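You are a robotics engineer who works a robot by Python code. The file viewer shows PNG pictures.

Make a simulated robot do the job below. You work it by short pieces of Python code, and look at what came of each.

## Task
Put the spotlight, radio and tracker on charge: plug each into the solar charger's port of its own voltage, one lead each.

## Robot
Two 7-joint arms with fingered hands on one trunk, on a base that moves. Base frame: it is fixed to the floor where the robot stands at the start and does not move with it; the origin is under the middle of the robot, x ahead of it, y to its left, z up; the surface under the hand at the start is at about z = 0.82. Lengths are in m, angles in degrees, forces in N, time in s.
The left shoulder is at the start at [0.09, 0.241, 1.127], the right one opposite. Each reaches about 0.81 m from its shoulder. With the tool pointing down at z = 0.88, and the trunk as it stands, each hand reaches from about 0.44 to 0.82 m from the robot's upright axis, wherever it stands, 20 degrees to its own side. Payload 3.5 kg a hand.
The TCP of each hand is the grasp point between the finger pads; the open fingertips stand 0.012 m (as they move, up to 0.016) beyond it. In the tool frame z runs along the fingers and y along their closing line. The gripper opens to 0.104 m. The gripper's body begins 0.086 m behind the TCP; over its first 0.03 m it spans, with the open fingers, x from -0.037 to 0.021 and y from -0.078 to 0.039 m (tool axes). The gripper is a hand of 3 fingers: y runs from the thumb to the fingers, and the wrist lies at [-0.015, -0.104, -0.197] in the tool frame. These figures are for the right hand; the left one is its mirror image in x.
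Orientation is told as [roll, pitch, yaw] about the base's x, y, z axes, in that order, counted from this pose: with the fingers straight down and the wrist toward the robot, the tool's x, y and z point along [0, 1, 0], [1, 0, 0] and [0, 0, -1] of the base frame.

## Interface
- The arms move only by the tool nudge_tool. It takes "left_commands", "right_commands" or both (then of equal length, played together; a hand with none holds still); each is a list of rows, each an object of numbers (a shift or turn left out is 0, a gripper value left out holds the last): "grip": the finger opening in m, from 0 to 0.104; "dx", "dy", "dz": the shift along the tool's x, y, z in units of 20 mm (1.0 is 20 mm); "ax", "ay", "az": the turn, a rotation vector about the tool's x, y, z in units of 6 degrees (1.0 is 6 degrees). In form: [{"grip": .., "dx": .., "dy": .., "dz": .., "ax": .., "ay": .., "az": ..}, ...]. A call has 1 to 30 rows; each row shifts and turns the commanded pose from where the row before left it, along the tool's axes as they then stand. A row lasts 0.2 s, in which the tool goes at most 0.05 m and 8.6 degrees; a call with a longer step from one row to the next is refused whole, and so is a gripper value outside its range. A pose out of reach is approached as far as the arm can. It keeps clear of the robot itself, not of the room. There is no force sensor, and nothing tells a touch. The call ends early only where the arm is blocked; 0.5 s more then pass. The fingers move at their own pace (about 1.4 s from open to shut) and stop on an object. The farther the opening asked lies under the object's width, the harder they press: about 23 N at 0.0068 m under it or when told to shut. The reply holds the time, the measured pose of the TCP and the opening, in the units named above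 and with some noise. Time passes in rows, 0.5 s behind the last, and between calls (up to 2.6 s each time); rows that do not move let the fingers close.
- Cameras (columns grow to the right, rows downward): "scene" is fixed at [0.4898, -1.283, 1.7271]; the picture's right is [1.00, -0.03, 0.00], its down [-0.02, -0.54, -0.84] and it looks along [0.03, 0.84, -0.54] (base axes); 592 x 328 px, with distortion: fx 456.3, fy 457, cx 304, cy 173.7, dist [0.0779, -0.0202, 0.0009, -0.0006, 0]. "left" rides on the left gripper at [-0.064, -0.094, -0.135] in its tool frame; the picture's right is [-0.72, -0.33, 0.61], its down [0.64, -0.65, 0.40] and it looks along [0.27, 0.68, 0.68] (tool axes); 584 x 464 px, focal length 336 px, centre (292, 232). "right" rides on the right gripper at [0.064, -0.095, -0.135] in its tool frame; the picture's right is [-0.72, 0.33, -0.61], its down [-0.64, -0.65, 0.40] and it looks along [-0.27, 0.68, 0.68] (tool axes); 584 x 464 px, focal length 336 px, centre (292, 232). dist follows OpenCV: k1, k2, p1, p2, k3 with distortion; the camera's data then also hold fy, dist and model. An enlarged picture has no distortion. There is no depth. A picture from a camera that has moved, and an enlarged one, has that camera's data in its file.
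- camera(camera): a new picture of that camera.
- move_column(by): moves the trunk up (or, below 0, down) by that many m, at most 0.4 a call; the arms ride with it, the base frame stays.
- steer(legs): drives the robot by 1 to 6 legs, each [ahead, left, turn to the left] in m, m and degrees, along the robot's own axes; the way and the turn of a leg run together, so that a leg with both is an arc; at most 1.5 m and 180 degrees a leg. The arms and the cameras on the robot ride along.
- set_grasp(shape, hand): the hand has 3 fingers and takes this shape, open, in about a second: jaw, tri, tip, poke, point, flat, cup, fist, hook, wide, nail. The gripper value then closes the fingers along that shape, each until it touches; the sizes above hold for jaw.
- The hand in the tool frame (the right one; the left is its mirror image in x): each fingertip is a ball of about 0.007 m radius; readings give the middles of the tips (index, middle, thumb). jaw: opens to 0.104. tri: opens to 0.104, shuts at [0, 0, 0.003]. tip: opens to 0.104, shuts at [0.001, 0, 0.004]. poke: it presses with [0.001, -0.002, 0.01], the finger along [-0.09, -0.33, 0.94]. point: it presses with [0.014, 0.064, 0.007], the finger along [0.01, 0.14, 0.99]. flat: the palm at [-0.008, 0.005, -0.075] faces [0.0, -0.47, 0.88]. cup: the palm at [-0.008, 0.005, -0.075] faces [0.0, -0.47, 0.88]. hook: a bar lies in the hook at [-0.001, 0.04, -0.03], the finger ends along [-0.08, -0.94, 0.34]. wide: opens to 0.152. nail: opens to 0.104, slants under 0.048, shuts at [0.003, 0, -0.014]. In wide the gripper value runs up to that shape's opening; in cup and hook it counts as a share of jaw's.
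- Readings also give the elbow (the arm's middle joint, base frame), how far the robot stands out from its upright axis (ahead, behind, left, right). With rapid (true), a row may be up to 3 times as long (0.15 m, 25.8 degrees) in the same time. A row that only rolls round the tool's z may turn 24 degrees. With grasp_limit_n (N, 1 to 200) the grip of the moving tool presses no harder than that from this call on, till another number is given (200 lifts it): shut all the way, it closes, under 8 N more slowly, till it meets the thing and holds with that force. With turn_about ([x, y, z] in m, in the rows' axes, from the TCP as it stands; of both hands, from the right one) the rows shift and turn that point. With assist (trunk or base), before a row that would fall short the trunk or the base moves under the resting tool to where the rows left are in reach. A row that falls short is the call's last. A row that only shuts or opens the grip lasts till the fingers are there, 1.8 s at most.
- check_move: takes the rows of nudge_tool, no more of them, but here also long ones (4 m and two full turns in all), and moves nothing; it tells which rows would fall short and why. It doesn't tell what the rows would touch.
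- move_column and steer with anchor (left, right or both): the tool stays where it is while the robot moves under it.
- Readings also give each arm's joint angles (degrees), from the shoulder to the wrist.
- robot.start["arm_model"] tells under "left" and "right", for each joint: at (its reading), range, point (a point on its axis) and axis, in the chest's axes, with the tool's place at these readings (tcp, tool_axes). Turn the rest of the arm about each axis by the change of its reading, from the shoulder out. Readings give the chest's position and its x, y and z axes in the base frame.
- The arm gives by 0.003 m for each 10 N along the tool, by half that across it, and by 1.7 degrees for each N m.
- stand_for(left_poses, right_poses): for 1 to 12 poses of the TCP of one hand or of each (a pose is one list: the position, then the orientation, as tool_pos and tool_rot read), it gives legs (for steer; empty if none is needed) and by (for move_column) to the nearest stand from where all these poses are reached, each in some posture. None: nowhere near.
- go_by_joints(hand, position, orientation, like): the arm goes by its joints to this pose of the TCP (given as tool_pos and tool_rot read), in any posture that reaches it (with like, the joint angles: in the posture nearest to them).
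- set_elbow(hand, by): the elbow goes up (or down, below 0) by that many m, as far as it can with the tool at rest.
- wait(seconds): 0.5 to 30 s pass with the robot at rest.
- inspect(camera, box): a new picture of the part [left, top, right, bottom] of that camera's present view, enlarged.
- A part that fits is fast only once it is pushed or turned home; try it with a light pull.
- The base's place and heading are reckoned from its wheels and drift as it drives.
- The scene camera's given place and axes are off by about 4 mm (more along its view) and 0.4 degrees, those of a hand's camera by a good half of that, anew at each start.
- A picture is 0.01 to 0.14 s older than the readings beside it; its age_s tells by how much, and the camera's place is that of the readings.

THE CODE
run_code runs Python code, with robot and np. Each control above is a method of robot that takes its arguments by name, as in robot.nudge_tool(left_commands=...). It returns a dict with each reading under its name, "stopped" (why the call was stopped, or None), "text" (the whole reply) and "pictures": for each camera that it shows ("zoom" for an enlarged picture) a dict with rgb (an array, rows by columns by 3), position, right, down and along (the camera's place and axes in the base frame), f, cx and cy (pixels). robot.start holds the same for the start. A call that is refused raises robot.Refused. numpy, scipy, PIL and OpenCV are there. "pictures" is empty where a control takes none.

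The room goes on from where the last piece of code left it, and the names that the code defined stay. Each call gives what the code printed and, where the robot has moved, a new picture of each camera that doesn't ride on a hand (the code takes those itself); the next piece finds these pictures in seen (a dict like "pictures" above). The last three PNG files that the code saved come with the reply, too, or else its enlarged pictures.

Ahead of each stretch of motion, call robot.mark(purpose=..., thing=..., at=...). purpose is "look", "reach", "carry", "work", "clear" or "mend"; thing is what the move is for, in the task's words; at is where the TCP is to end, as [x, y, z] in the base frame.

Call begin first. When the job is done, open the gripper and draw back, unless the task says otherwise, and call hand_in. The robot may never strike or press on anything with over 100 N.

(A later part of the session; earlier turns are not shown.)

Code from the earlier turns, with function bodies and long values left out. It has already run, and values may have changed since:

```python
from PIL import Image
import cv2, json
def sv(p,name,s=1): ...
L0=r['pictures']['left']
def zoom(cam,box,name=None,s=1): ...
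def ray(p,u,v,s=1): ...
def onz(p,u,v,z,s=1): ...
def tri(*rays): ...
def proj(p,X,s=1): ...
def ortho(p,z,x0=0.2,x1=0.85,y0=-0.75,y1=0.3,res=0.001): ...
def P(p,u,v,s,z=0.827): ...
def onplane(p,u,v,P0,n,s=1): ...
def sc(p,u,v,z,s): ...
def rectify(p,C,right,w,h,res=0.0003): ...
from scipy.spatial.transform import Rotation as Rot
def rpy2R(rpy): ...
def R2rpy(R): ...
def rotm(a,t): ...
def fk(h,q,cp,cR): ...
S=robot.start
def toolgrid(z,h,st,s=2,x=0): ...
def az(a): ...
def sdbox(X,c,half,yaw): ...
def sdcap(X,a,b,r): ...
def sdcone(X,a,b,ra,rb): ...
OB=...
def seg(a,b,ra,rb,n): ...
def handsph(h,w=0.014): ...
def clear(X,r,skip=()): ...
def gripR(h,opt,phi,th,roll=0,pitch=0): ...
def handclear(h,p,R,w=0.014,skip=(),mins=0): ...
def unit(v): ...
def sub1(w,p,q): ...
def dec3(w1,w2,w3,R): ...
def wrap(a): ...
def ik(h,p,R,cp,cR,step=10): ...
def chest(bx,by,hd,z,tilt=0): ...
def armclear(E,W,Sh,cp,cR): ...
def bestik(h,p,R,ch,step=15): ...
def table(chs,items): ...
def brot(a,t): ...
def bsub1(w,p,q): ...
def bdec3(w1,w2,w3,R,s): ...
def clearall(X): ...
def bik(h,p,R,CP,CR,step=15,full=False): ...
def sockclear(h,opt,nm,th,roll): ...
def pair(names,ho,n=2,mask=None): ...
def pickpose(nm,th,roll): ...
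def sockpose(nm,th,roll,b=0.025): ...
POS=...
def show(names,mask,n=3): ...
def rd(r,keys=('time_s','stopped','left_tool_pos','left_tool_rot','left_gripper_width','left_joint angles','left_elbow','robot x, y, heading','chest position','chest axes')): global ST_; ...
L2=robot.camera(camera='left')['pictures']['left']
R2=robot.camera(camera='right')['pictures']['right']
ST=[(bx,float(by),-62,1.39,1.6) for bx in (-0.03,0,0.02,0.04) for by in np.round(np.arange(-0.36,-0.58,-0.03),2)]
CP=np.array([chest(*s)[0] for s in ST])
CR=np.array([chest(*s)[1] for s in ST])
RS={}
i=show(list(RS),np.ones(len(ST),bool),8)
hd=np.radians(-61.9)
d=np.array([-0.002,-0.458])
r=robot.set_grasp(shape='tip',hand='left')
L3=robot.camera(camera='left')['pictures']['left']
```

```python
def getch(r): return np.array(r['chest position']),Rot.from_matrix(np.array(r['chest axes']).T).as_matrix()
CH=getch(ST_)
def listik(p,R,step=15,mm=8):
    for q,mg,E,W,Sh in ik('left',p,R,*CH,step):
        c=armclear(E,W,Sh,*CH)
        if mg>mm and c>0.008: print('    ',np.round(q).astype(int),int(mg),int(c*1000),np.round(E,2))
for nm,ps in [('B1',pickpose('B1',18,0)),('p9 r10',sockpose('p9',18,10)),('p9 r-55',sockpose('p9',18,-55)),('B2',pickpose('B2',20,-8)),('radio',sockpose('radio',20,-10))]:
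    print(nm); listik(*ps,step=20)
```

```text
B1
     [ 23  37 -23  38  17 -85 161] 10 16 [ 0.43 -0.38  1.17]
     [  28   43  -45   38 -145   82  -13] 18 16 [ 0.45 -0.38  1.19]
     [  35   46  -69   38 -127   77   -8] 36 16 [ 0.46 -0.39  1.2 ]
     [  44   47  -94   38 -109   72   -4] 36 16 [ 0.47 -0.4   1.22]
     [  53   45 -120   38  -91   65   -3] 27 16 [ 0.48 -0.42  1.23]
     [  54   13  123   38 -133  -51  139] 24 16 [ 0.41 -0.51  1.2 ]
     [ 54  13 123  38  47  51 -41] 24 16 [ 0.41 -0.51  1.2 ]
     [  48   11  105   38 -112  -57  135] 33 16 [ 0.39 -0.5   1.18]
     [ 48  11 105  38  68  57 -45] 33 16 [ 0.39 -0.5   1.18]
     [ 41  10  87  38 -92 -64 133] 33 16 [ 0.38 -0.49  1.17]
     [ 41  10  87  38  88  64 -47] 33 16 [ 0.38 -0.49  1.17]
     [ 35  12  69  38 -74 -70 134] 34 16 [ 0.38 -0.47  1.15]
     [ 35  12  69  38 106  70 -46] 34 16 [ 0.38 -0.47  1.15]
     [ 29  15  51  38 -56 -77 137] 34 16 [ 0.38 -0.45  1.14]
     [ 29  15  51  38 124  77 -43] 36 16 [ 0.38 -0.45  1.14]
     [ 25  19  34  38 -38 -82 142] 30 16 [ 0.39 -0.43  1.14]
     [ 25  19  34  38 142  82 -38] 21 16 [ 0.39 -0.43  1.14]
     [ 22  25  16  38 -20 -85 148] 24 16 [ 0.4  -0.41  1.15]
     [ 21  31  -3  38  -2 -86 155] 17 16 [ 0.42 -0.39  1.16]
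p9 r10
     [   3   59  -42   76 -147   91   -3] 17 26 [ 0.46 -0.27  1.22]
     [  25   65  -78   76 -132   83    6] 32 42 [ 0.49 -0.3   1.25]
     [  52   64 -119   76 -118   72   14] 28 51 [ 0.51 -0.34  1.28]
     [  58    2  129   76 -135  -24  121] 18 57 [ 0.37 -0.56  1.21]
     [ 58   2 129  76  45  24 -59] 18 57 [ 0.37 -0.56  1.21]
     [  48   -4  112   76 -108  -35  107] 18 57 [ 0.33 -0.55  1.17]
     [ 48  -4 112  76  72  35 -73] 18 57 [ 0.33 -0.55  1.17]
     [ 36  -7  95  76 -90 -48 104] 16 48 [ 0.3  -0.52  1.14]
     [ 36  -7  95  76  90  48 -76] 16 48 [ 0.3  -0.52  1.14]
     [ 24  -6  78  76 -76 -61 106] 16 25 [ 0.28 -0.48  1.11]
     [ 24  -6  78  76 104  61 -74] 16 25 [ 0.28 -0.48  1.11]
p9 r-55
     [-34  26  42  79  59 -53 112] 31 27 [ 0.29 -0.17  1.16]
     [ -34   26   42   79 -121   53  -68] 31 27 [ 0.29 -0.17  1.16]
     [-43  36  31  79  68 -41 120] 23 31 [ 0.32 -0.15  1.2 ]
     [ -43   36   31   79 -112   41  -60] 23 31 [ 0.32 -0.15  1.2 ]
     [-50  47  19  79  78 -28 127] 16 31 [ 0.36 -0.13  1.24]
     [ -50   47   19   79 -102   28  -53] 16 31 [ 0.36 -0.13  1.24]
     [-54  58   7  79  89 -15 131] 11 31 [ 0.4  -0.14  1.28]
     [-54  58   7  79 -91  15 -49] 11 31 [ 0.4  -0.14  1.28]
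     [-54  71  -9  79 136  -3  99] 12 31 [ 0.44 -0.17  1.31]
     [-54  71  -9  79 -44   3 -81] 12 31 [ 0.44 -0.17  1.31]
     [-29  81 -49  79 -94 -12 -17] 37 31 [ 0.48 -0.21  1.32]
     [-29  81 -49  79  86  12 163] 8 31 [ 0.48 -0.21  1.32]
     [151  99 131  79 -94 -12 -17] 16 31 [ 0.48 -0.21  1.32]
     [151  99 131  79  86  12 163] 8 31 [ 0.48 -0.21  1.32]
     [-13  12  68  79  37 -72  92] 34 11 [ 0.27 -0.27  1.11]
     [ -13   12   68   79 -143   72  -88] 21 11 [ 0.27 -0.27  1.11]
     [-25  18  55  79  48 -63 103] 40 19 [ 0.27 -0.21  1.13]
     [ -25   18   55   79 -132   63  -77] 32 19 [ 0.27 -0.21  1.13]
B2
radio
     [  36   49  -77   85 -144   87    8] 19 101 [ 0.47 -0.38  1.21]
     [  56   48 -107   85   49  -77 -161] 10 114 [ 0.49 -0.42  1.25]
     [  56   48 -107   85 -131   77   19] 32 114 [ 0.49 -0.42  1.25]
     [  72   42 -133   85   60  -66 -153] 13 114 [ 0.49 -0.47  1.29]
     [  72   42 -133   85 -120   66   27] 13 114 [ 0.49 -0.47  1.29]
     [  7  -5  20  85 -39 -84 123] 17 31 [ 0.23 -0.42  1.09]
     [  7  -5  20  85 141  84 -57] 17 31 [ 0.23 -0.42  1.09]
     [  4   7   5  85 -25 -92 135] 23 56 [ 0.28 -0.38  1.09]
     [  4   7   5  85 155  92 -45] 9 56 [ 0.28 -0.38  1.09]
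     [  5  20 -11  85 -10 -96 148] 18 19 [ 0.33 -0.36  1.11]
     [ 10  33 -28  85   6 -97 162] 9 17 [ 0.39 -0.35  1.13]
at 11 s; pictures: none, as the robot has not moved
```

```python
def handsph(h,w=0.014):
    t=w/2+0.007
    s=seg([0,-t,0.003],[0,-0.03,-0.06],0.007,0.010,5)+seg([0,-0.03,-0.06],[0,-0.028,-0.09],0.010,0.014,3)
    s+=seg([0.0,t,0.003],[0.008,t+0.022,-0.04],0.007,0.009,4)+seg([0.008,t+0.022,-0.04],[0.011,0.03,-0.085],0.009,0.011,4)
    s+=seg([-0.009,-0.003,-0.045],[-0.015,0.033,-0.042],0.007,0.009,4)+seg([-0.015,0.033,-0.042],[-0.017,0.03,-0.09],0.009,0.011,4)
    for x in (-0.017,0.002): s+=seg([x,0.02,-0.095],[x,-0.04,-0.125],0.018,0.022,4)
    s+=[[-0.015,-0.06,-0.14,0.036],[-0.015,-0.08,-0.165,0.032],[-0.015,-0.104,-0.197,0.045],[0.067,-0.103,-0.143,0.022],[0.04,-0.085,-0.145,0.01],[0.06,-0.11,-0.165,0.012]]
    s=np.array(s)
    if h=='left': s[:,0]*=-1
    return s
def pose(r): return np.array(r['left_tool_pos']),rpy2R(r['left_tool_rot'])
from scipy.spatial.transform import Slerp
def interp(p0,R0,wps,vs=0.04,va=8.0):
    # wps: list of (p,R[,vs]); returns list of poses, one per row
    out=[]
    for w in wps:
        p1,R1=np.array(w[0]),w[1]; v=w[2] if len(w)>2 else vs
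        rv=Rot.from_matrix(R0.T@R1).as_rotvec(); n=max(1,int(np.ceil(max(np.linalg.norm(p1-p0)/v,np.degrees(np.linalg.norm(rv))/va)-1e-6)))
        for k in range(1,n+1): out.append((p0+(p1-p0)*k/n,R0@Rot.from_rotvec(rv*k/n).as_matrix()))
        p0,R0=p1,R1
    return out
def torows(p0,R0,ps,grip=None):
    rows=[]
    for i,(p,R) in enumerate(ps):
        d=R0.T@(p-p0)/0.02; a=np.degrees(Rot.from_matrix(R0.T@R).as_rotvec())/6
        row=dict(dx=float(d[0]),dy=float(d[1]),dz=float(d[2]),ax=float(a[0]),ay=float(a[1]),az=float(a[2]))
        if grip is not None and i==0: row['grip']=float(grip)
        rows.append(row); p0,R0=p,R
    return rows
def pathclear(ps,w=0.03,skip=('table',)):
    c=[handclear('left',p,R,w,skip) for p,R in ps]; i=int(np.argmin([a[0] for a in c])); return (round(c[i][0],4),c[i][1],c[i][2],'row',i,len(ps))
def nearik(p,R,like,step=5):
    s=ik('left',p,R,*CH,step)
    return min(s,key=lambda a:np.linalg.norm(a[0]-like)) if s else None
pB1,RB1=pickpose('B1',18,0)
V1=(np.array([0.50,-0.45,1.08]),RB1)
listik(*V1,step=20)
q0=np.array(ST_['left_joint angles']); q1=nearik(*V1,np.array([60,50,-90,80,-125,75,10]))[0]; print(np.round(q1))
for t in np.linspace(0,1,11):
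    p,R,pts,_=fk('left',q0+(q1-q0)*t,*CH); print(np.round(p,2),handclear('left',p,R,0.1), np.round(np.linalg.norm(np.cross(p-pose(ST_)[0],unit(V1[0]-pose(ST_)[0]))),2))
ps=interp(*V1,[(pB1+[-0.02,0,0.09],RB1),(pB1,RB1)]); print(pathclear(ps))
```

```text
[  96   74 -123  123   84 -106 -139] 9 207 [ 0.52 -0.33  1.38]
     [  96   74 -123  123  -96  106   41] 9 207 [ 0.52 -0.33  1.38]
     [ -56  120   21  123   93  -88 -138] 9 207 [ 0.52 -0.37  1.45]
     [-56 120  21 123 -87  88  42] 9 207 [ 0.52 -0.37  1.45]
     [ -50  136    5  123  102  -70 -141] 10 207 [ 0.5  -0.43  1.5 ]
     [-50 136   5 123 -78  70  39] 10 207 [ 0.5  -0.43  1.5 ]
[  65.   76.  -87.  123. -100.  115.   40.]
[ 0.28 -0.86  1.54] (0.6251811672636537, 'radio ant', 0) 0.0
[ 0.35 -0.94  1.57] (0.6168351976212466, 'radio ant', 0) 0.11
[ 0.41 -0.98  1.61] (0.6192734659158854, 'radio ant', 34) 0.18
[ 0.43 -0.99  1.63] (0.560893409530495, 'radio ant', 34) 0.2
[ 0.4  -0.98  1.62] (0.5001819990489235, 'radio ant', 34) 0.17
[ 0.35 -0.96  1.55] (0.4382586637302653, 'radio ant', 34) 0.12
[ 0.32 -0.92  1.42] (0.3680291443276155, 'radio ant', 37) 0.13
[ 0.31 -0.84  1.27] (0.28000397463146887, 'radio ant', 35) 0.17
[ 0.36 -0.72  1.15] (0.20327828887070518, 'radio ant', 35) 0.17
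[ 0.43 -0.58  1.08] (0.11103428162891417, 'lamp', 11) 0.11
[ 0.5  -0.45  1.08] (0.056518247460630146, 'lamp', 8) 0.0
(0.0068, 'charger', 11, 'row', 7, 9)
at 11 s; pictures: none, as the robot has not moved
```

```python
for c,phi in [([0.53,-0.45,1.0],12),([0.54,-0.44,1.02],-10),([0.56,-0.44,1.0],0),([0.52,-0.45,1.03],-20)]:
    V=(np.array(c),gripR('left','B',phi,18,0)); print(c,phi); listik(*V,step=15)
    q1=nearik(*V,np.array([65,55,-105,80,-110,85,20]))[0]; print('  near',np.round(q1))
    o=[]
    for t in np.linspace(0,1,21):
        p,R,pts,_=fk('left',q0+(q1-q0)*t,*CH); o.append((handclear('left',p,R,0.1)[0], np.linalg.norm(np.cross(p-pose(ST_)[0],unit(V[0]-pose(ST_)[0]))),p[2]))
    o=np.array(o); print('  ',o.min(0),o.max(0))
```

```text
[0.53, -0.45, 1.0] 12
     [  58   71  -91  109   71 -103 -147] 11 143 [ 0.52 -0.33  1.32]
     [  58   71  -91  109 -109  103   33] 11 143 [ 0.52 -0.33  1.32]
     [  89   67 -129  109   79  -91 -144] 17 143 [ 0.53 -0.36  1.36]
     [  89   67 -129  109 -101   91   36] 17 143 [ 0.53 -0.36  1.36]
  near [  70.   70. -105.  109. -106.   99.   34.]
   [0.026  0.0002 0.9926] [0.6252 0.2263 1.6048]
[0.54, -0.44, 1.02] -10
     [  77   77 -115  121   59 -100 -159] 13 169 [ 0.52 -0.31  1.35]
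     [  77   77 -115  121 -121  100   21] 15 169 [ 0.52 -0.31  1.35]
  near [  77.   77. -115.  121. -121.  100.   21.]
   [0.0472 0.0002 1.0099] [0.6252 0.2199 1.6298]
[0.56, -0.44, 1.0] 0
     [  49   75  -82  111   60 -103 -160] 11 140 [ 0.51 -0.3   1.32]
     [  49   75  -82  111 -120  103   20] 11 140 [ 0.51 -0.3   1.32]
     [  89   71 -130  111   68  -92 -155] 17 140 [ 0.52 -0.34  1.36]
     [  89   71 -130  111 -112   92   25] 17 140 [ 0.52 -0.34  1.36]
     [  13   -9   38  111  -58 -106  101] 9 25 [ 0.24 -0.45  1.1 ]
     [ 13  -9  38 111 122 106 -79] 9 25 [ 0.24 -0.45  1.1 ]
  near [  64.   75. -100.  111. -117.   99.   22.]
   [0.0457 0.0002 0.9893] [0.6252 0.2433 1.6041]
[0.52, -0.45, 1.03] -20
  near [  73.   77. -111.  129. -127.  103.   18.]
   [0.0535 0.0002 1.0173] [0.6252 0.2054 1.6315]
at 11 s; pictures: none, as the robot has not moved
```

```python
Rc_t=np.array([L0['right'],L0['down'],L0['along']]).T; pL,RL=pose(S)
Rc_t=RL.T@Rc_t; u_,_,vt=np.linalg.svd(Rc_t); Rc_t=u_@vt; pc_t=np.array([-0.064,-0.094,-0.135]); print(Rc_t, RL.T@(L0['position']-pL))
def camof(p,R): C=R@Rc_t; return dict(position=p+R@pc_t,right=C[:,0],down=C[:,1],along=C[:,2],f=335.9,cx=292,cy=232)
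def visible(p,R,X,w=0.03):
    c=camof(p,R); X=np.array(X); u=proj(c,X); d=X-c['position']
    if d@c['along']<=0 or not(5<u[0]<579 and 5<u[1]<459): return 'out',np.round(u)
    T=c['position']+np.linspace(0.02,np.linalg.norm(d)-0.02,200)[:,None]*unit(d)
    s=handsph('left',w)[:-3]; m=(np.linalg.norm(T[:,None]-(s[:,:3]@R.T+p),axis=2)-s[:,3]).min()
    o=min((f(T).min(),k) for k,f in OB.items())
    return ('hand' if m<0.002 else (o[1] if o[0]<0 else 'OK')),np.round(u)
V1=(np.array([0.55,-0.445,1.0]),gripR('left','B',12,18,0)); q1=nearik(*V1,np.array([75,68,-112,103,-106,94,32]))[0]; print(np.round(q1))
for t in np.linspace(0.6,1,9):
    p,R,pts,_=fk('left',q0+(q1-q0)*t,*CH); print(round(t,2),np.round(p,2),np.round(R2rpy(R)),round(handclear('left',p,R,0.1)[0],3),np.round(camof(p,R)['position'],2),visible(p,R,[0.4,0.05,0.885]),visible(p,R,[0.642,-0.313,0.86]),visible(p,R,[0.561,-0.58,0.86]),visible(p,R,[0.673,-0.404,0.83]))
```

```text
[[-0.7208  0.6391  0.2683]
 [-0.3267 -0.6546  0.6817]
 [ 0.6113  0.4037  0.6806]] [-0.0636 -0.0945 -0.1353]
[  72.   71. -107.  106. -107.   98.   30.]
0.6 [ 0.4  -0.97  1.37] [  88.    4. -168.] 0.335 [ 0.47 -0.82  1.32] ('out', array([359., 496.])) ('out', array([198., 423.])) ('out', array([ 31., 550.])) ('out', array([138., 424.]))
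0.65 [ 0.39 -0.94  1.29] [  80.   16. -177.] 0.286 [ 0.49 -0.79  1.28] ('out', array([381., 670.])) ('out', array([165., 576.])) ('out', array([-141.,  890.])) ('out', array([ 81., 588.]))
0.7 [ 0.4  -0.89  1.22] [ 69.  26. 173.] 0.238 [ 0.51 -0.76  1.25] ('out', array([ 436., 1032.])) ('out', array([ 83., 874.])) ('out', array([-1587.,  3331.])) ('out', array([-73., 931.]))
0.75 [ 0.41 -0.83  1.14] [ 54.  32. 159.] 0.191 [ 0.53 -0.72  1.22] ('out', array([ 720., 2723.])) ('out', array([-297., 2082.])) ('out', array([1026., -923.])) ('out', array([-1109.,  2951.]))
0.8 [ 0.43 -0.76  1.08] [ 36.  33. 143.] 0.148 [ 0.54 -0.68  1.19] ('out', array([ -149., -2247.])) ('out', array([ 1123., -2209.])) ('out', array([ 603., -165.])) ('out', array([ 1137., -1261.]))
0.85 [ 0.46 -0.69  1.03] [ 19.  29. 128.] 0.11 [ 0.56 -0.64  1.17] ('out', array([ 135., -546.])) ('out', array([ 558., -433.])) ('radio', array([498.,  78.])) ('out', array([ 647., -273.]))
0.9 [ 0.49 -0.6   1.  ] [  4.  22. 116.] 0.08 [ 0.57 -0.61  1.16] ('out', array([ 186., -181.])) ('out', array([463., -86.])) ('radio', array([455., 238.])) ('out', array([538.,   3.]))
0.95 [ 0.52 -0.52  0.99] [ -8.  12. 108.] 0.064 [ 0.58 -0.57  1.15] ('out', array([202.,  -4.])) ('OK', array([427.,  90.])) ('radio', array([439., 394.])) ('OK', array([497., 164.]))
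1.0 [ 0.55 -0.45  1.  ] [-18.   0. 102.] 0.031 [ 0.59 -0.53  1.15] ('tracker', array([204., 113.])) ('OK', array([411., 219.])) ('out', array([446., 617.])) ('OK', array([486., 300.]))
at 11 s; pictures: none, as the robot has not moved
```

```python
for c,phi,th,ro in [([0.45,-0.54,1.0],12,18,0),([0.45,-0.54,1.02],0,25,0),([0.45,-0.55,1.02],-5,30,10),([0.44,-0.55,1.0],-10,25,0),([0.46,-0.53,1.0],0,25,0)]:
    V=(np.array(c),gripR('left','B',phi,th,ro)); print(c,phi,th,ro)
    a=nearik(*V,np.array([75,55,-120,100,-110,85,25])); q1=a[0]; print('  near',np.round(q1),round(a[1]),np.round(camof(*V)['position'],2),[visible(*V,X) for X in ([0.642,-0.313,0.86],[0.642,-0.25,0.86],[0.561,-0.58,0.86],[0.673,-0.404,0.83])])
    o=[]
    for t in np.linspace(0,1,21):
        p,R,pts,_=fk('left',q0+(q1-q0)*t,*CH); o.append((handclear('left',p,R,0.1)[0], np.linalg.norm(np.cross(p-pose(ST_)[0],unit(V[0]-pose(ST_)[0]))),p[2]))
    o=np.array(o); print('  ',o.min(0),o.max(0))
```

```text
[0.45, -0.54, 1.0] 12 18 0
  near [  80.   49. -116.  105.  -93.   97.   49.] 18 [ 0.49 -0.63  1.15] [('OK', array([466., 131.])), ('OK', array([443., 104.])), ('OK', array([533., 390.])), ('OK', array([539., 190.]))]
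   [0.0625 0.0002 0.9999] [0.6361 0.2266 1.6039]
[0.45, -0.54, 1.02] 0 25 0
  near [  79.   48. -114.  114. -103.  106.   52.] 9 [ 0.45 -0.63  1.17] [('OK', array([401., 164.])), ('OK', array([377., 142.])), ('OK', array([493., 378.])), ('OK', array([464., 211.]))]
   [0.0725 0.0002 1.0129] [0.6467 0.2347 1.615 ]
[0.45, -0.55, 1.02] -5 30 10
  near [  80.   38. -121.  106.  -99.  111.   51.] 4 [ 0.43 -0.67  1.15] [('OK', array([379., 207.])), ('OK', array([356., 190.])), ('OK', array([486., 395.])), ('OK', array([441., 247.]))]
   [0.0927 0.0002 1.0064] [0.653  0.2676 1.6019]
[0.44, -0.55, 1.0] -10 25 0
  near [  80.   43. -122.  115. -107.  102.   50.] 13 [ 0.42 -0.64  1.15] [('OK', array([362., 147.])), ('OK', array([336., 130.])), ('OK', array([483., 327.])), ('OK', array([427., 184.]))]
   [0.0753 0.0002 0.9926] [0.6498 0.251  1.607 ]
[0.46, -0.53, 1.0] 0 25 0
  near [  80.   48. -121.  112. -104.  100.   51.] 15 [ 0.46 -0.62  1.15] [('OK', array([398., 159.])), ('OK', array([373., 137.])), ('OK', array([496., 388.])), ('OK', array([464., 208.]))]
   [0.0615 0.0002 0.9931] [0.6422 0.2422 1.6067]
at 11 s; pictures: none, as the robot has not moved
```

```python
V0=(np.array([0.45,-0.54,1.0]),gripR('left','B',2,19,0)); q1=nearik(*V0,np.array([80,47,-120,108,-98,97,50]))[0]; print(np.round(q1))
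robot.mark(purpose='reach',thing='blue lead, first plug',at=[0.67,-0.404,0.83])
try:
    r=robot.go_by_joints(hand='left',position=V0[0].tolist(),orientation=R2rpy(V0[1]).tolist(),like=q1.tolist()); rd(r)
except robot.Refused as e: print('refused',e)
La=robot.camera(camera='left')['pictures']['left']; sv(La,'a.png',1.5)
```

```text
[  84.   47. -123.  109.  -97.   95.   47.]
time_s 16.1; stopped None; left_tool_pos [0.4484, -0.5406, 0.9994]; left_tool_rot [-18.9, 0.1, 92.2]; left_gripper_width 0.0974; left_joint angles [82.7, 47.3, -121.4, 108.8, -97.5, 95.9, 46.7]; left_elbow [0.5093, -0.4603, 1.3406]; robot x, y, heading [-0.0035, -0.4511, -61.8]; chest position [0.0019, -0.4582, 1.3903]; chest axes [[0.4706, -0.8819, -0.0271], [0.8822, 0.4708, 0.0], [0.0128, -0.0239, 0.9996]];
at 16 s; pictures: scene, a.png
```

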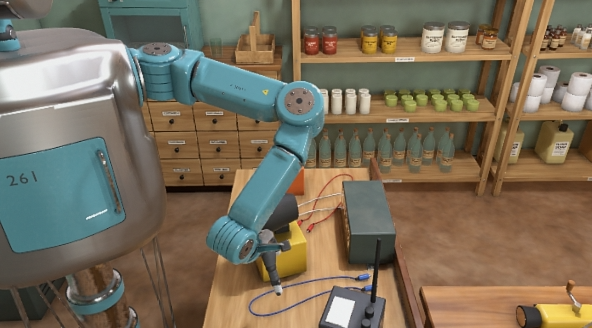

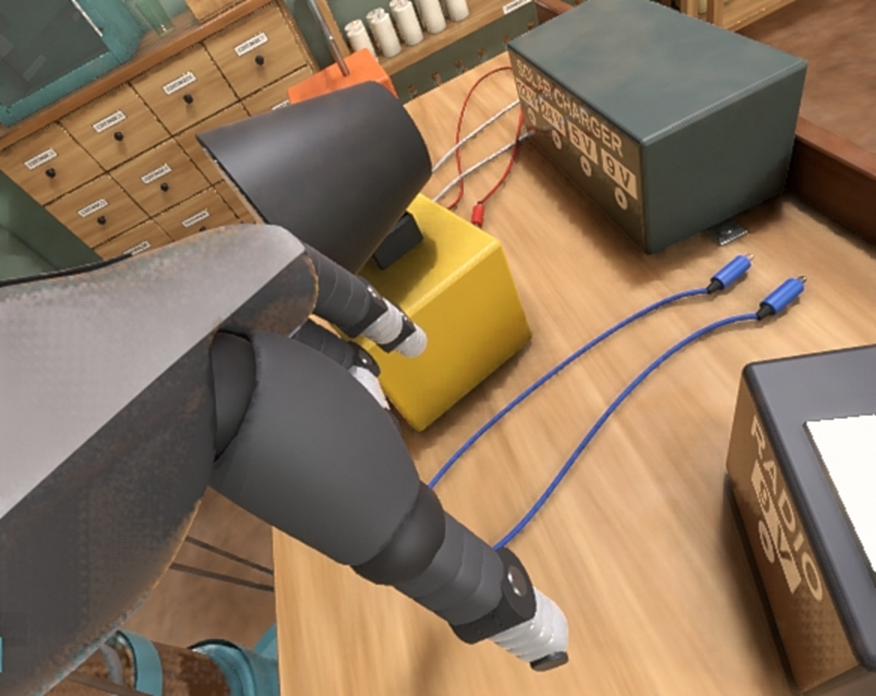

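```python
STN={}
def station(name,n=10):
    rs=[robot.camera(camera='left') for _ in range(n)]; ps=[r['pictures']['left'] for r in rs]
    pos=np.array([p['position'] for p in ps]); C=Rot.from_matrix(np.array([np.array([p['right'],p['down'],p['along']]).T for p in ps]))
    tp=np.array([r['left_tool_pos'] for r in rs]); tR=Rot.from_matrix(np.array([rpy2R(r['left_tool_rot']) for r in rs]))
    s=dict(c=pos.mean(0),C=C.mean().as_matrix(),p=tp.mean(0),R=tR.mean().as_matrix(),full=ps[-1],z={},tips=np.mean([r['left_fingertips'] for r in rs],0),w=np.mean([r['left_gripper_width'] for r in rs]),q=np.array(rs[-1]['left_joint angles']),ch=getch(rs[-1]),t=rs[-1]['time_s'],elbow=rs[-1]['left_elbow'])
    s['sd']=(pos.std(0),np.degrees((C*C.mean().inv()).as_rotvec().std(0)))
    STN[name]=s; return s
CAL=np.zeros(6)  # camera-frame correction: shift, rotation vector
def cam(s,z=None,cal=None):
    cal=CAL if cal is None else cal; z=s['full'] if z is None else z
    C=s['C']@Rot.from_rotvec(cal[3:]).as_matrix()
    return dict(position=s['c']+s['C']@cal[:3],right=C[:,0],down=C[:,1],along=C[:,2],f=z['f'],cx=z['cx'],cy=z['cy'],rgb=z['rgb'])
def szoom(s,key,uv,w=98,name=None,sc=1.5):
    h=w*464/584; l=int(round(np.clip(uv[0]-w/2,0,584-w))); t=int(round(np.clip(uv[1]-h/2,0,464-h)))
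    z=zoom('left',[l,t,l+w,t+int(round(h))],name,sc); s['z'][key]=z; return z
s=station('a'); print(s['sd'],s['p'],R2rpy(s['R']),s['R'].T@(s['c']-s['p']),s['R'].T@s['C'])
szoom(s,'ports',(385,105),98,'a.png'); szoom(s,'blue',(505,190),98,'b.png'); z=szoom(s,'radio',(512,360),98,'c.png'); print(z['f'],z['cx'],z['cy'])
```

```text
Traceback (most recent call last):
  File "code27", line 18, in <module>
    s=station('a'); print(s['sd'],s['p'],R2rpy(s['R']),s['R'].T@(s['c']-s['p']),s['R'].T@s['C'])
  File "code27", line 6, in station
    tp=np.array([r['left_tool_pos'] for r in rs]); tR=Rot.from_matrix(np.array([rpy2R(r['left_tool_rot']) for r in rs]))
                 ~^^^^^^^^^^^^^^^^^
KeyError: 'left_tool_pos'
at 19 s; pictures: none, as the robot has not moved
```

```python
r=robot.camera(camera='left'); print(r.keys()); print(r['text'])
ps=[robot.camera(camera='left')['pictures']['left'] for _ in range(4)]
for p in ps: print(p['position'],p['right'],p['along'],p['age_s'])
c=robot.check_move(left_commands=[dict(dx=0.0)]); print(c.keys()); print(c['text'])
```

```text
dict_keys(['stopped', 'text', 'taken', 'pictures'])
taken
[ 0.4711 -0.6338  1.1486] [ 0.8912 -0.2926 -0.3466] [-0.0609  0.68   -0.7308] 0.044
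[ 0.4711 -0.6338  1.1486] [ 0.8912 -0.2926 -0.3466] [-0.0609  0.68   -0.7308] 0.047
[ 0.4711 -0.6338  1.1486] [ 0.8912 -0.2926 -0.3466] [-0.0609  0.68   -0.7308] 0.04
[ 0.4711 -0.6338  1.1486] [ 0.8912 -0.2926 -0.3466] [-0.0609  0.68   -0.7308] 0.033
dict_keys(['stopped', 'text', 'every row is in reach', 'left fingertips at the last pose, as now bent (base frame)', 'pictures'])
every row is in reach
left fingertips at the last pose, as now bent (base frame): [[0.449, -0.482, 0.998], [0.426, -0.545, 1.042], [0.453, -0.6, 0.998]]
at 21 s; pictures: scene
```

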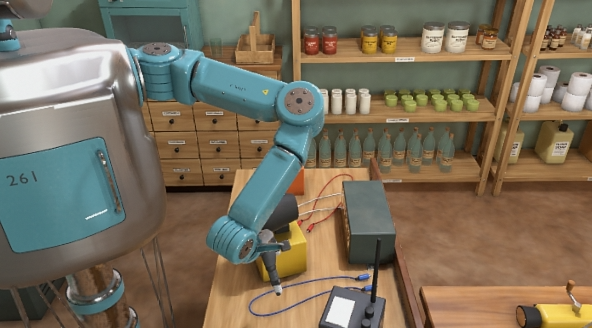

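```python
def station(name):
    p=robot.camera(camera='left')['pictures']['left']; C=Rot.from_matrix(np.array([p['right'],p['down'],p['along']]).T).as_matrix(); r=ST_
    s=dict(c=np.array(p['position']),C=C,pr=np.array(r['left_tool_pos']),Rr=rpy2R(r['left_tool_rot']),full=p,z={},tips=np.array(r['left_fingertips']),w=r['left_gripper_width'],q=np.array(r['left_joint angles']),ch=getch(r))
    s['R']=C@Rc_t.T; s['p']=s['c']-s['R']@pc_t
    STN[name]=s; return s
s=station('a'); print(s['p'],s['pr'],R2rpy(s['R']),R2rpy(s['Rr']),La['position'],La['along'])
szoom(s,'ports',(385,105),98,'a.png'); szoom(s,'blue',(505,190),98,'b.png'); z=szoom(s,'radio',(512,360),98,'c.png'); print(z['f'],z['cx'],z['cy'],z['position'],z['along'])
```

```text
[ 0.4504 -0.5405  1.0002] [ 0.4484 -0.5406  0.9994] [-18.7914  -0.0014  92.2047] [-18.9   0.1  92.2] [ 0.4712 -0.634   1.1484] [-0.0602  0.6809 -0.7299]
1998.4 -1016.7 -529.4 [ 0.4711 -0.6338  1.1486] [-0.0609  0.6799 -0.7308]
at 24 s; pictures: a.png, b.png, c.png
```

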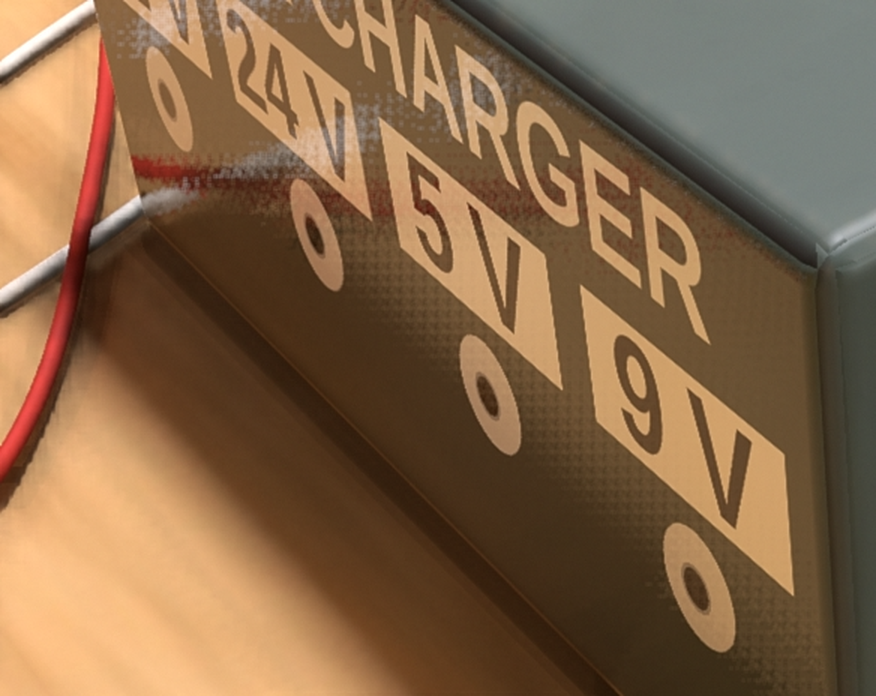

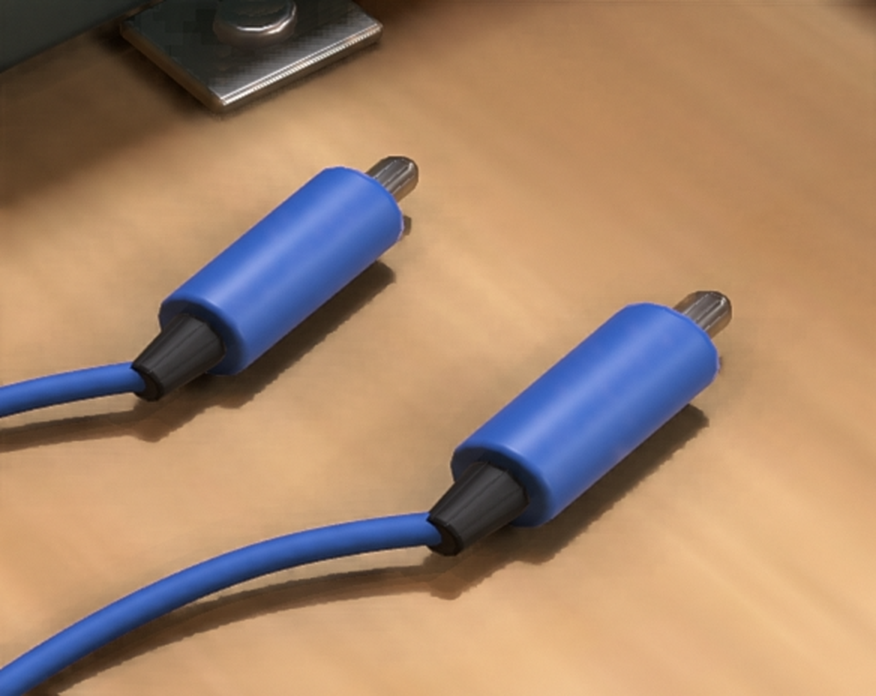

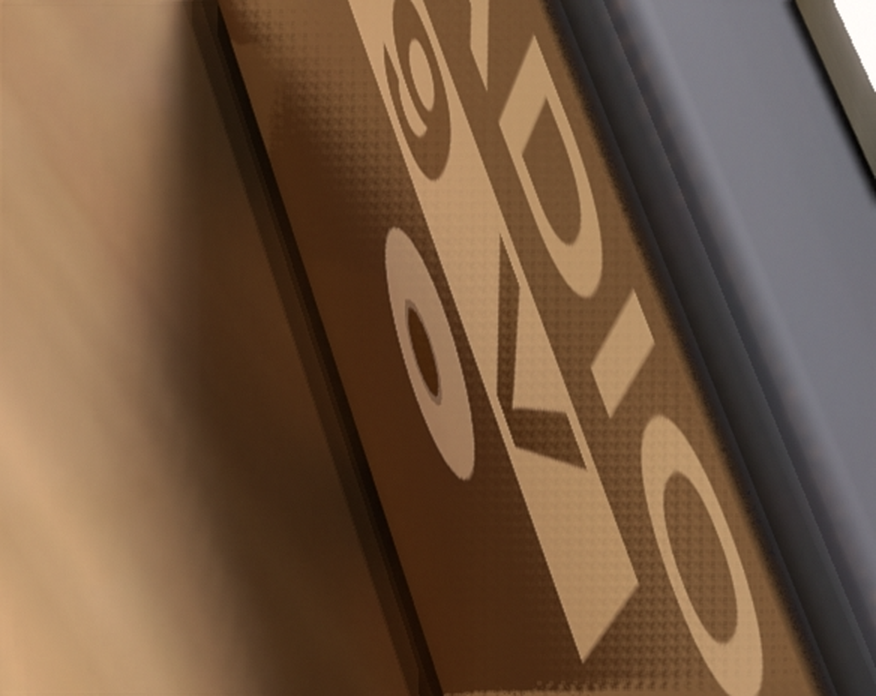

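```python
pc_t=np.array([-0.064,-0.0945,-0.135])
s=station('a') if False else STN['a']; s['p']=s['c']-s['R']@pc_t
cb=cam(s,s['z']['blue']); cp_=cam(s,s['z']['ports']); cr_=cam(s,s['z']['radio']); cf=cam(s)
for nm,pts in dict(B1=[(145,385),(203,335),(403,174)],B2=[(442,537),(500,485),(714,309)]).items():
    X=[onz(cb,*q,0.827,1.5) for q in pts]; print(nm,X,np.degrees(np.arctan2(*(X[2]-X[0])[[1,0]])),np.linalg.norm(X[2]-X[0]))
print('ports',[onz(cp_,*q,0.86,1.5) for q in [(168,98),(316,235),(489,393),(698,586)]])
print('radio sock',onz(cr_,425,352,0.86,1.5))
print('charger corner',onz(cf,645,252,0.82,1.5),onz(cf,644,146,0.93,1.5),'radio corner',onz(cf,745,365,0.93,1.5),'spot',onz(cf,421,431,0.82,1.5),onz(cf,531,338,0.82,1.5),onz(cf,497,241,0.93,1.5))
```

```text
B1 [array([ 0.648 , -0.4073,  0.827 ]), array([ 0.658 , -0.4044,  0.827 ]), array([ 0.692 , -0.3957,  0.827 ])] 14.793865659390207 0.045490375816318124
B2 [array([ 0.6586, -0.4454,  0.827 ]), array([ 0.6682, -0.4426,  0.827 ]), array([ 0.7024, -0.4338,  0.827 ])] 14.769842083925715 0.04532117158788298
ports [array([ 0.6434, -0.1185,  0.86  ]), array([ 0.642 , -0.1814,  0.86  ]), array([ 0.6408, -0.2431,  0.86  ]), array([ 0.6394, -0.3056,  0.86  ])]
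radio sock [ 0.5559 -0.577   0.86  ]
charger corner [ 0.6399 -0.3365  0.82  ] [ 0.6372 -0.3485  0.93  ] radio corner [ 0.5772 -0.5248  0.93  ] spot [ 0.4045 -0.4003  0.82  ] [ 0.5182 -0.3652  0.82  ] [ 0.518  -0.3668  0.93  ]
at 24 s; pictures: none, as the robot has not moved
```

```python
OB['charger']=lambda X:sdbox(X,[0.701,-0.213,0.875],[0.06,0.128,0.055],-1.2)
OB['radio']=lambda X:sdbox(X,[0.613,-0.600,0.875],[0.061,0.061,0.055],-21)
OB['radio ant']=lambda X:sdcap(X,[0.660,-0.575,0.93],[0.660,-0.575,1.113],0.006)
OB['spot']=lambda X:sdbox(X,[0.443,-0.325,0.875],[0.061,0.061,0.055],17)
CMD=[V0[0].copy(),V0[1].copy()]
def smooth(p0,R0,wps,vs=0.03,va=7.5,ease=True):
    # flowing path through the waypoints
    from scipy.interpolate import PchipInterpolator
    from scipy.spatial.transform import RotationSpline
    P_=np.array([p0]+[w[0] for w in wps]); Rs=Rot.from_matrix(np.array([R0]+[w[1] for w in wps]))
    dl=np.maximum(np.maximum(np.linalg.norm(np.diff(P_,axis=0),axis=1)/vs,np.degrees((Rs[:-1].inv()*Rs[1:]).magnitude())/va),1e-3)
    T=np.r_[0,np.cumsum(dl)]; f=PchipInterpolator(T,P_); g=Slerp(T,Rs)
    n=max(1,int(np.ceil(T[-1])))
    while True:
        t=np.linspace(0,1,n+1)
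        if ease and n>3: t=0.7*t+0.3*(0.5-0.5*np.cos(np.pi*t))
        t=np.clip(t*T[-1],0,T[-1]); X=f(t); Q=g(t)
        if np.linalg.norm(np.diff(X,axis=0),axis=1).max()<0.048 and np.degrees((Q[:-1].inv()*Q[1:]).magnitude()).max()<8.45: break
        n+=1
    return [(X[i],Q[i].as_matrix()) for i in range(1,n+1)]
def go(ps,grip=None,check=True,**kw):
    global CMD
    rows=torows(*CMD,ps,grip)
    if check:
        c=robot.check_move(left_commands=rows[:30])
        if 'every row is in reach' not in c: print(c['text']); return None
    for k in range(0,len(rows),30):
        r=robot.nudge_tool(left_commands=rows[k:k+30],**kw)
        if r['stopped']: break
    rd(r,('time_s','stopped','left_tool_pos','left_tool_rot','left_gripper_width','left_joint angles','left_elbow','chest position','left_fingertips'))
    if r['stopped']: print(r['text'])
    CMD=[ps[-1][0].copy(),ps[-1][1].copy()]
    return r
phiB1=14.8; gB1=np.array([0.658,-0.4044,0.827])+0.011*az(phiB1); RB1=gripR('left','B',phiB1,18,0)
ps=smooth(*CMD,[(np.array([0.59,-0.445,0.965]),RB1),(gB1+[-0.008,-0.002,0.05],RB1)])
print([ (round(handclear('left',p,R,max(0.032,0.097-0.012*i),('table',))[0],3),handclear('left',p,R,0.032,('table',))[1]) for i,(p,R) in enumerate(ps)])
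print(handclear('left',gB1+[0,0,0.003],RB1,0.032,('table',)))
r=go(ps,grip=0.032)
s=station('b'); print(s['p']-CMD[0],R2rpy(s['R'])-R2rpy(CMD[1])); sv(s['full'],'a.png',1.5)
szoom(s,'B1',proj(cam(s),gB1+0.004*az(phiB1)),120,'b.png')
```

```text
[(0.064, 'lamp'), (0.064, 'lamp'), (0.065, 'radio'), (0.05, 'radio ant'), (0.027, 'radio ant'), (0.016, 'radio ant'), (0.023, 'radio ant'), (0.03, 'radio ant'), (0.021, 'charger'), (0.012, 'charger')]
(0.01027965110306651, 'charger', 11)
time_s 28.7; stopped None; left_tool_pos [0.6605, -0.4046, 0.8756]; left_tool_rot [-17.7, -0.3, 104.5]; left_gripper_width 0.0327; left_joint angles [62.3, 54.6, -121.7, 56.5, -95.2, 70.4, 5.4]; left_elbow [0.5045, -0.397, 1.278]; chest position [0.0018, -0.4581, 1.3903]; left_fingertips [[-0.0005, 0.0235, 0.0038], [0.0095, -0.0029, -0.0468], [0.0003, -0.0245, 0.0029]]; 
[ 0.0011 -0.0012  0.0005] [ 0.2097 -0.4157 -0.1801]
at 29 s; pictures: scene, a.png, b.png
```

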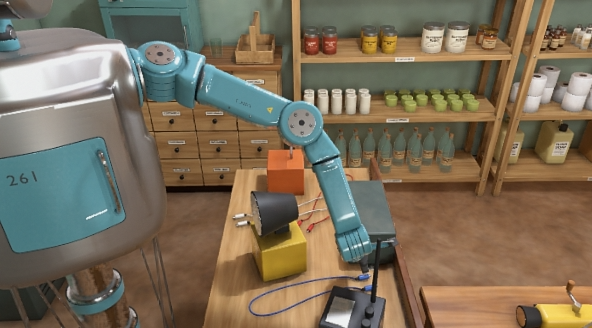

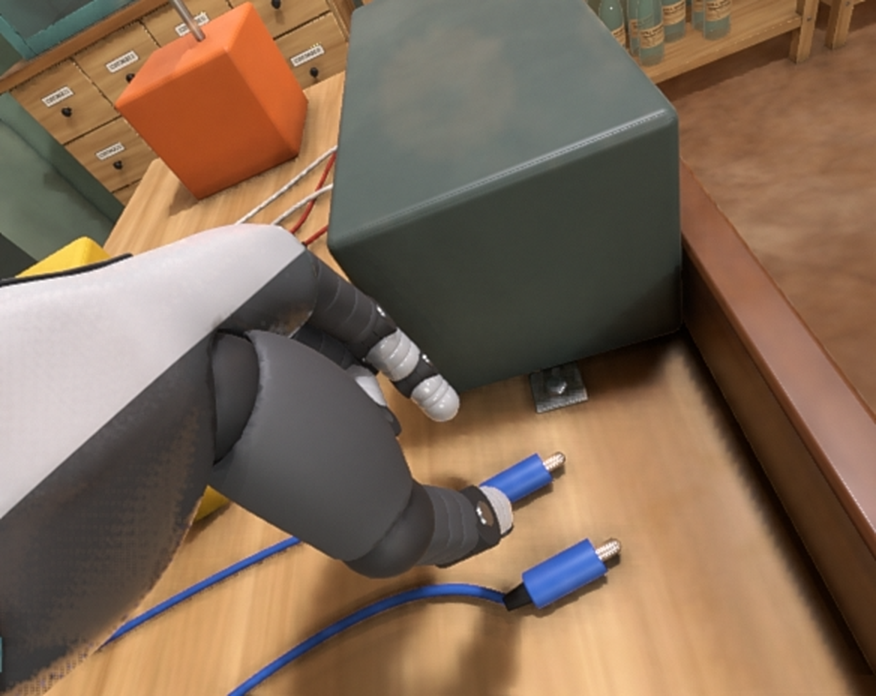

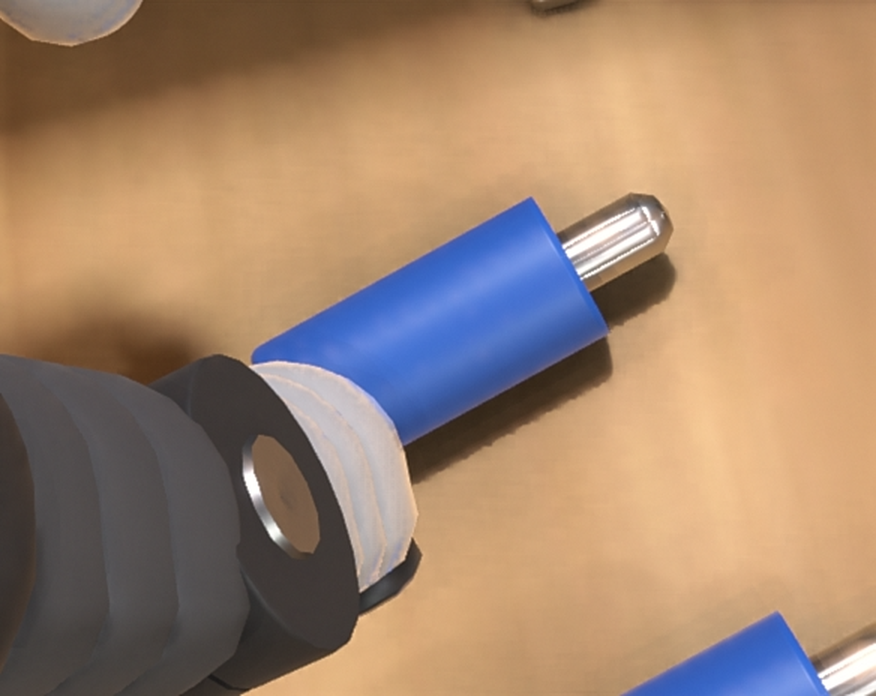

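```python
from scipy.spatial import ConvexHull
from scipy.optimize import least_squares
from scipy.ndimage import map_coordinates, gaussian_filter
DIM=dict(r=0.007,L=0.028,rp=0.0029,Lp=0.009,c=0.0013)
def projs(c,X):
    D=X-c['position']; z=D@c['along']; return np.stack([c['cx']+c['f']*(D@c['right'])/z,c['cy']+c['f']*(D@c['down'])/z],-1)
TT=np.linspace(0,2*np.pi,72,endpoint=False)
def circ(F,a,t,r):
    e1=unit(np.cross(a,[0.1,0.2,1])); e2=np.cross(a,e1); return F+a*t+r*(np.cos(TT)[:,None]*e1+np.sin(TT)[:,None]*e2)
def hulls(c,F,a,D=None):
    D=D or DIM; f=0.0003
    b=projs(c,np.vstack([circ(F,a,0,D['r']-f),circ(F,a,-f,D['r']),circ(F,a,-D['L']+f,D['r']),circ(F,a,-D['L'],D['r']-f)]))
    p=projs(c,np.vstack([circ(F,a,0,D['rp']),circ(F,a,D['Lp']-D['c'],D['rp']),circ(F,a,D['Lp'],D['rp']-D['c'])]))
    t=projs(c,np.vstack([circ(F,a,-D['L'],0.0042),circ(F,a,-D['L']-0.01,0.003)]))
    return [ConvexHull(x) for x in (b,p,t)]
def sdh(H,E): return (E@H.equations[:,:2].T+H.equations[:,2]).max(1)
def bsample(H,step=3):
    V=H.points[H.vertices]; V=np.vstack([V,V[:1]]); d=np.r_[0,np.cumsum(np.linalg.norm(np.diff(V,axis=0),axis=1))]; t=np.arange(0,d[-1],step)
    Pp=np.stack([np.interp(t,d,V[:,0]),np.interp(t,d,V[:,1])],1); N=H.equations[(Pp@H.equations[:,:2].T+H.equations[:,2]).argmax(1),:2]
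    return Pp,N
def edges(c,Pp,N,k):
    if 'sm' not in c: c['sm']=np.stack([gaussian_filter(c['rgb'][...,i].astype(float),0.8) for i in range(3)],-1)
    t=np.arange(-k,k+0.01,0.25); X=Pp[:,None]+t[None,:,None]*N[:,None]
    I=np.stack([map_coordinates(c['sm'][...,i],[X[...,1],X[...,0]],order=1,mode='nearest') for i in range(3)],-1)
    G=np.linalg.norm(I[:,4:]-I[:,:-4],axis=-1); G=gaussian_filter(G,(0,1.5)); j=G.argmax(1); g=G.max(1)
    h,w=c['rgb'].shape[:2]; E=Pp+t[2:-2][j][:,None]*N
    ok=(j>0)&(j<G.shape[1]-1)&(g>5)&(E[:,0]>2)&(E[:,0]<w-3)&(E[:,1]>2)&(E[:,1]<h-3)
    if c.get('mask') is not None:
        m=c['mask']; ii=np.clip(np.round(Pp).astype(int),0,[w-1,h-1]); ok&=~m[ii[:,1],ii[:,0]]
    return E[ok]
def plugedges(c,F,a,k,D=None,pin=True):
    b,p,t=hulls(c,F,a,D); Pb,Nb=bsample(b); m=(sdh(p,Pb)>3)&(sdh(t,Pb)>4); Eb=edges(c,Pb[m],Nb[m],k)
    Pp,Np=bsample(p); m=sdh(b,Pp)>3; Ep=edges(c,Pp[m],Np[m],min(k,5)) if (pin and m.any()) else np.zeros((0,2))
    return Eb,Ep
def axis(phi,pit): return np.array([np.cos(np.radians(phi))*np.cos(np.radians(pit)),np.sin(np.radians(phi))*np.cos(np.radians(pit)),np.sin(np.radians(pit))])
def fitplug(cs,F,phi,pit=0,free=(),prior=None,ks=(14,8,4,3),pinw=0.5):
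    D=dict(DIM); x=np.r_[np.array(F)*1000,phi,pit,[D[k]*1000 for k in free]]
    def un(x):
        D2=dict(D); D2.update({k:v/1000 for k,v in zip(free,x[5:])}); return x[:3]/1000,axis(x[3],x[4]),D2
    for k in ks:
        F_,a_,D_=un(x); Es=[plugedges(c,F_,a_,k,D_,k<=8) for c in cs]
        def res(x):
            F_,a_,D_=un(x); o=[]
            for c,(Eb,Ep) in zip(cs,Es):
                b,p,t=hulls(c,F_,a_,D_); o+=[sdh(b,Eb),pinw*sdh(p,Ep)]
            if prior: o.append(np.array(prior(F_,x[3],x[4])))
            return np.concatenate(o)
        so=least_squares(res,x,loss='soft_l1' if k>4 else 'cauchy',f_scale=1.0 if k>4 else 0.6,diff_step=None,x_scale=1.0); x=so.x
    F_,a_,D_=un(x); rr=res(x); J=so.jac; sd=np.sqrt(np.diag(np.linalg.pinv(J.T@J)))*0.5
    return dict(F=F_,a=a_,phi=x[3],pit=x[4],D=D_,med=np.median(np.abs(rr)),n=len(rr),Es=Es,sd=sd)
def drawfit(c,f,name,i=0,s=1.5):
    im=np.array(Image.fromarray(c['rgb']).resize((int(c['rgb'].shape[1]*s),int(c['rgb'].shape[0]*s)),Image.LANCZOS))
    for H in hulls(c,f['F'],f['a'],f['D']):
        cv2.polylines(im,[np.round(((H.points[H.vertices]+0.5)*s-0.5)*16).astype(np.int32)],True,(0,255,0),1,cv2.LINE_AA,4)
    if f.get('Es'):
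        for E in f['Es'][i]:
            for e in E: cv2.circle(im,tuple(int(v) for v in np.round((e+0.5)*s-0.5)),1,(255,0,255),-1)
    Image.fromarray(im).save(name)
def polymask(c,polys,s=1.5,grow=4):
    m=np.zeros(c['rgb'].shape[:2],np.uint8)
    for p in polys: cv2.fillPoly(m,[np.round(np.array(p)/s).astype(np.int32)],1)
    c['mask']=cv2.dilate(m,np.ones((2*grow+1,2*grow+1),np.uint8))>0; return c
sb=STN['b']; sa=STN['a']; szoom(sb,'B2',(376,382),120)
ca=cam(sa,sa['z']['blue']); cb2=cam(sb,sb['z']['B2']); cb1=polymask(cam(sb,sb['z']['B1']),[[(0,350),(220,352),(330,368),(405,430),(425,560),(350,690),(0,695)]])
for nm,c2,Fr in (('B2',cb2,np.array([0.6682,-0.4426,0.827])),('B1',cb1,np.array([0.658,-0.4044,0.827]))):
    fa=fitplug([ca],Fr+0.028*az(14.8),14.8,prior=lambda F,ph,pi:[(F[2]-0.827)*1e5,pi*20]); print(nm,'a',fa['F'],fa['phi'],fa['med'])
    F0=onz(c2,*( (570,262) if nm=='B1' else tuple(proj(c2,onz(cam(sb),597,556,0.827,1.5),1.5))),0.827,1.5)
    fb=fitplug([c2],F0,14.8,prior=lambda F,ph,pi:[(F[2]-0.827)*1e5,pi*20]); print(nm,'b',fb['F'],fb['phi'],fb['med'])
    print('  tri',tri((ca['position'],unit(fa['F']-ca['position'])),(c2['position'],unit(fb['F']-c2['position']))))
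    f=fitplug([c2],fb['F'],fb['phi'],free=('r','L','rp','Lp'),prior=lambda F,ph,pi:[(F[2]-0.827)*1e5],ks=(6,4,3)); print('  dims',f['F'],f['phi'],f['pit'],f['D'],f['med'])
    drawfit(c2,f,'a.png' if nm=='B1' else 'b.png')
    f=fitplug([ca],fa['F'],fa['phi'],free=('r','L','rp','Lp'),prior=lambda F,ph,pi:[(F[2]-0.827)*1e5],ks=(6,4,3)); print('  dims a',f['F'],f['phi'],f['pit'],f['D'],f['med'])
drawfit(ca,f,'c.png')
```

```text
B2 a [ 0.6942 -0.4351  0.827 ] 14.935330612346258 0.17651530539390592
B2 b [ 0.6953 -0.4341  0.827 ] 15.170980871682115 0.12412649961953548
  tri (array([ 0.6953, -0.4338,  0.8254]), [0.0002, 0.0002])
  dims [ 0.6954 -0.4346  0.827 ] 14.967505112214099 0.7240313857002285 {'r': np.float64(0.006522643248555328), 'L': np.float64(0.028015442377163448), 'rp': np.float64(0.0027175197571758253), 'Lp': np.float64(0.009098643088595995), 'c': 0.0013} 0.010147464189287803
  dims a [ 0.6946 -0.4355  0.827 ] 16.75614933685589 -4.0044977321112984 {'r': np.float64(0.006419649914672905), 'L': np.float64(0.028525723713498926), 'rp': np.float64(0.002647988929119091), 'Lp': np.float64(0.009708463349206978), 'c': 0.0013} 0.049952196619017286
B1 a [ 0.6843 -0.3979  0.827 ] 16.089206357810745 0.146587340021199
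B1 b [ 0.6849 -0.3964  0.827 ] 16.066243702651896 0.4451606980434377
  tri (array([ 0.685 , -0.3965,  0.826 ]), [0.0006, 0.0006])
  dims [ 0.6849 -0.3961  0.827 ] 15.144221640057086 0.14383929725325542 {'r': np.float64(0.0064906859125164005), 'L': np.float64(0.3854885694498709), 'rp': np.float64(0.0027532411614612337), 'Lp': np.float64(0.009134840769036744), 'c': 0.0013} 0.013542234893634486
  dims a [ 0.6846 -0.3972  0.827 ] 14.892779978453914 0.3086861435402912 {'r': np.float64(0.006409428738317987), 'L': np.float64(0.027656417542085445), 'rp': np.float64(0.0026521598509205322), 'Lp': np.float64(0.008850278542636102), 'c': 0.0013} 0.07692460059161021
at 29 s; pictures: b.png, a.png, c.png
```

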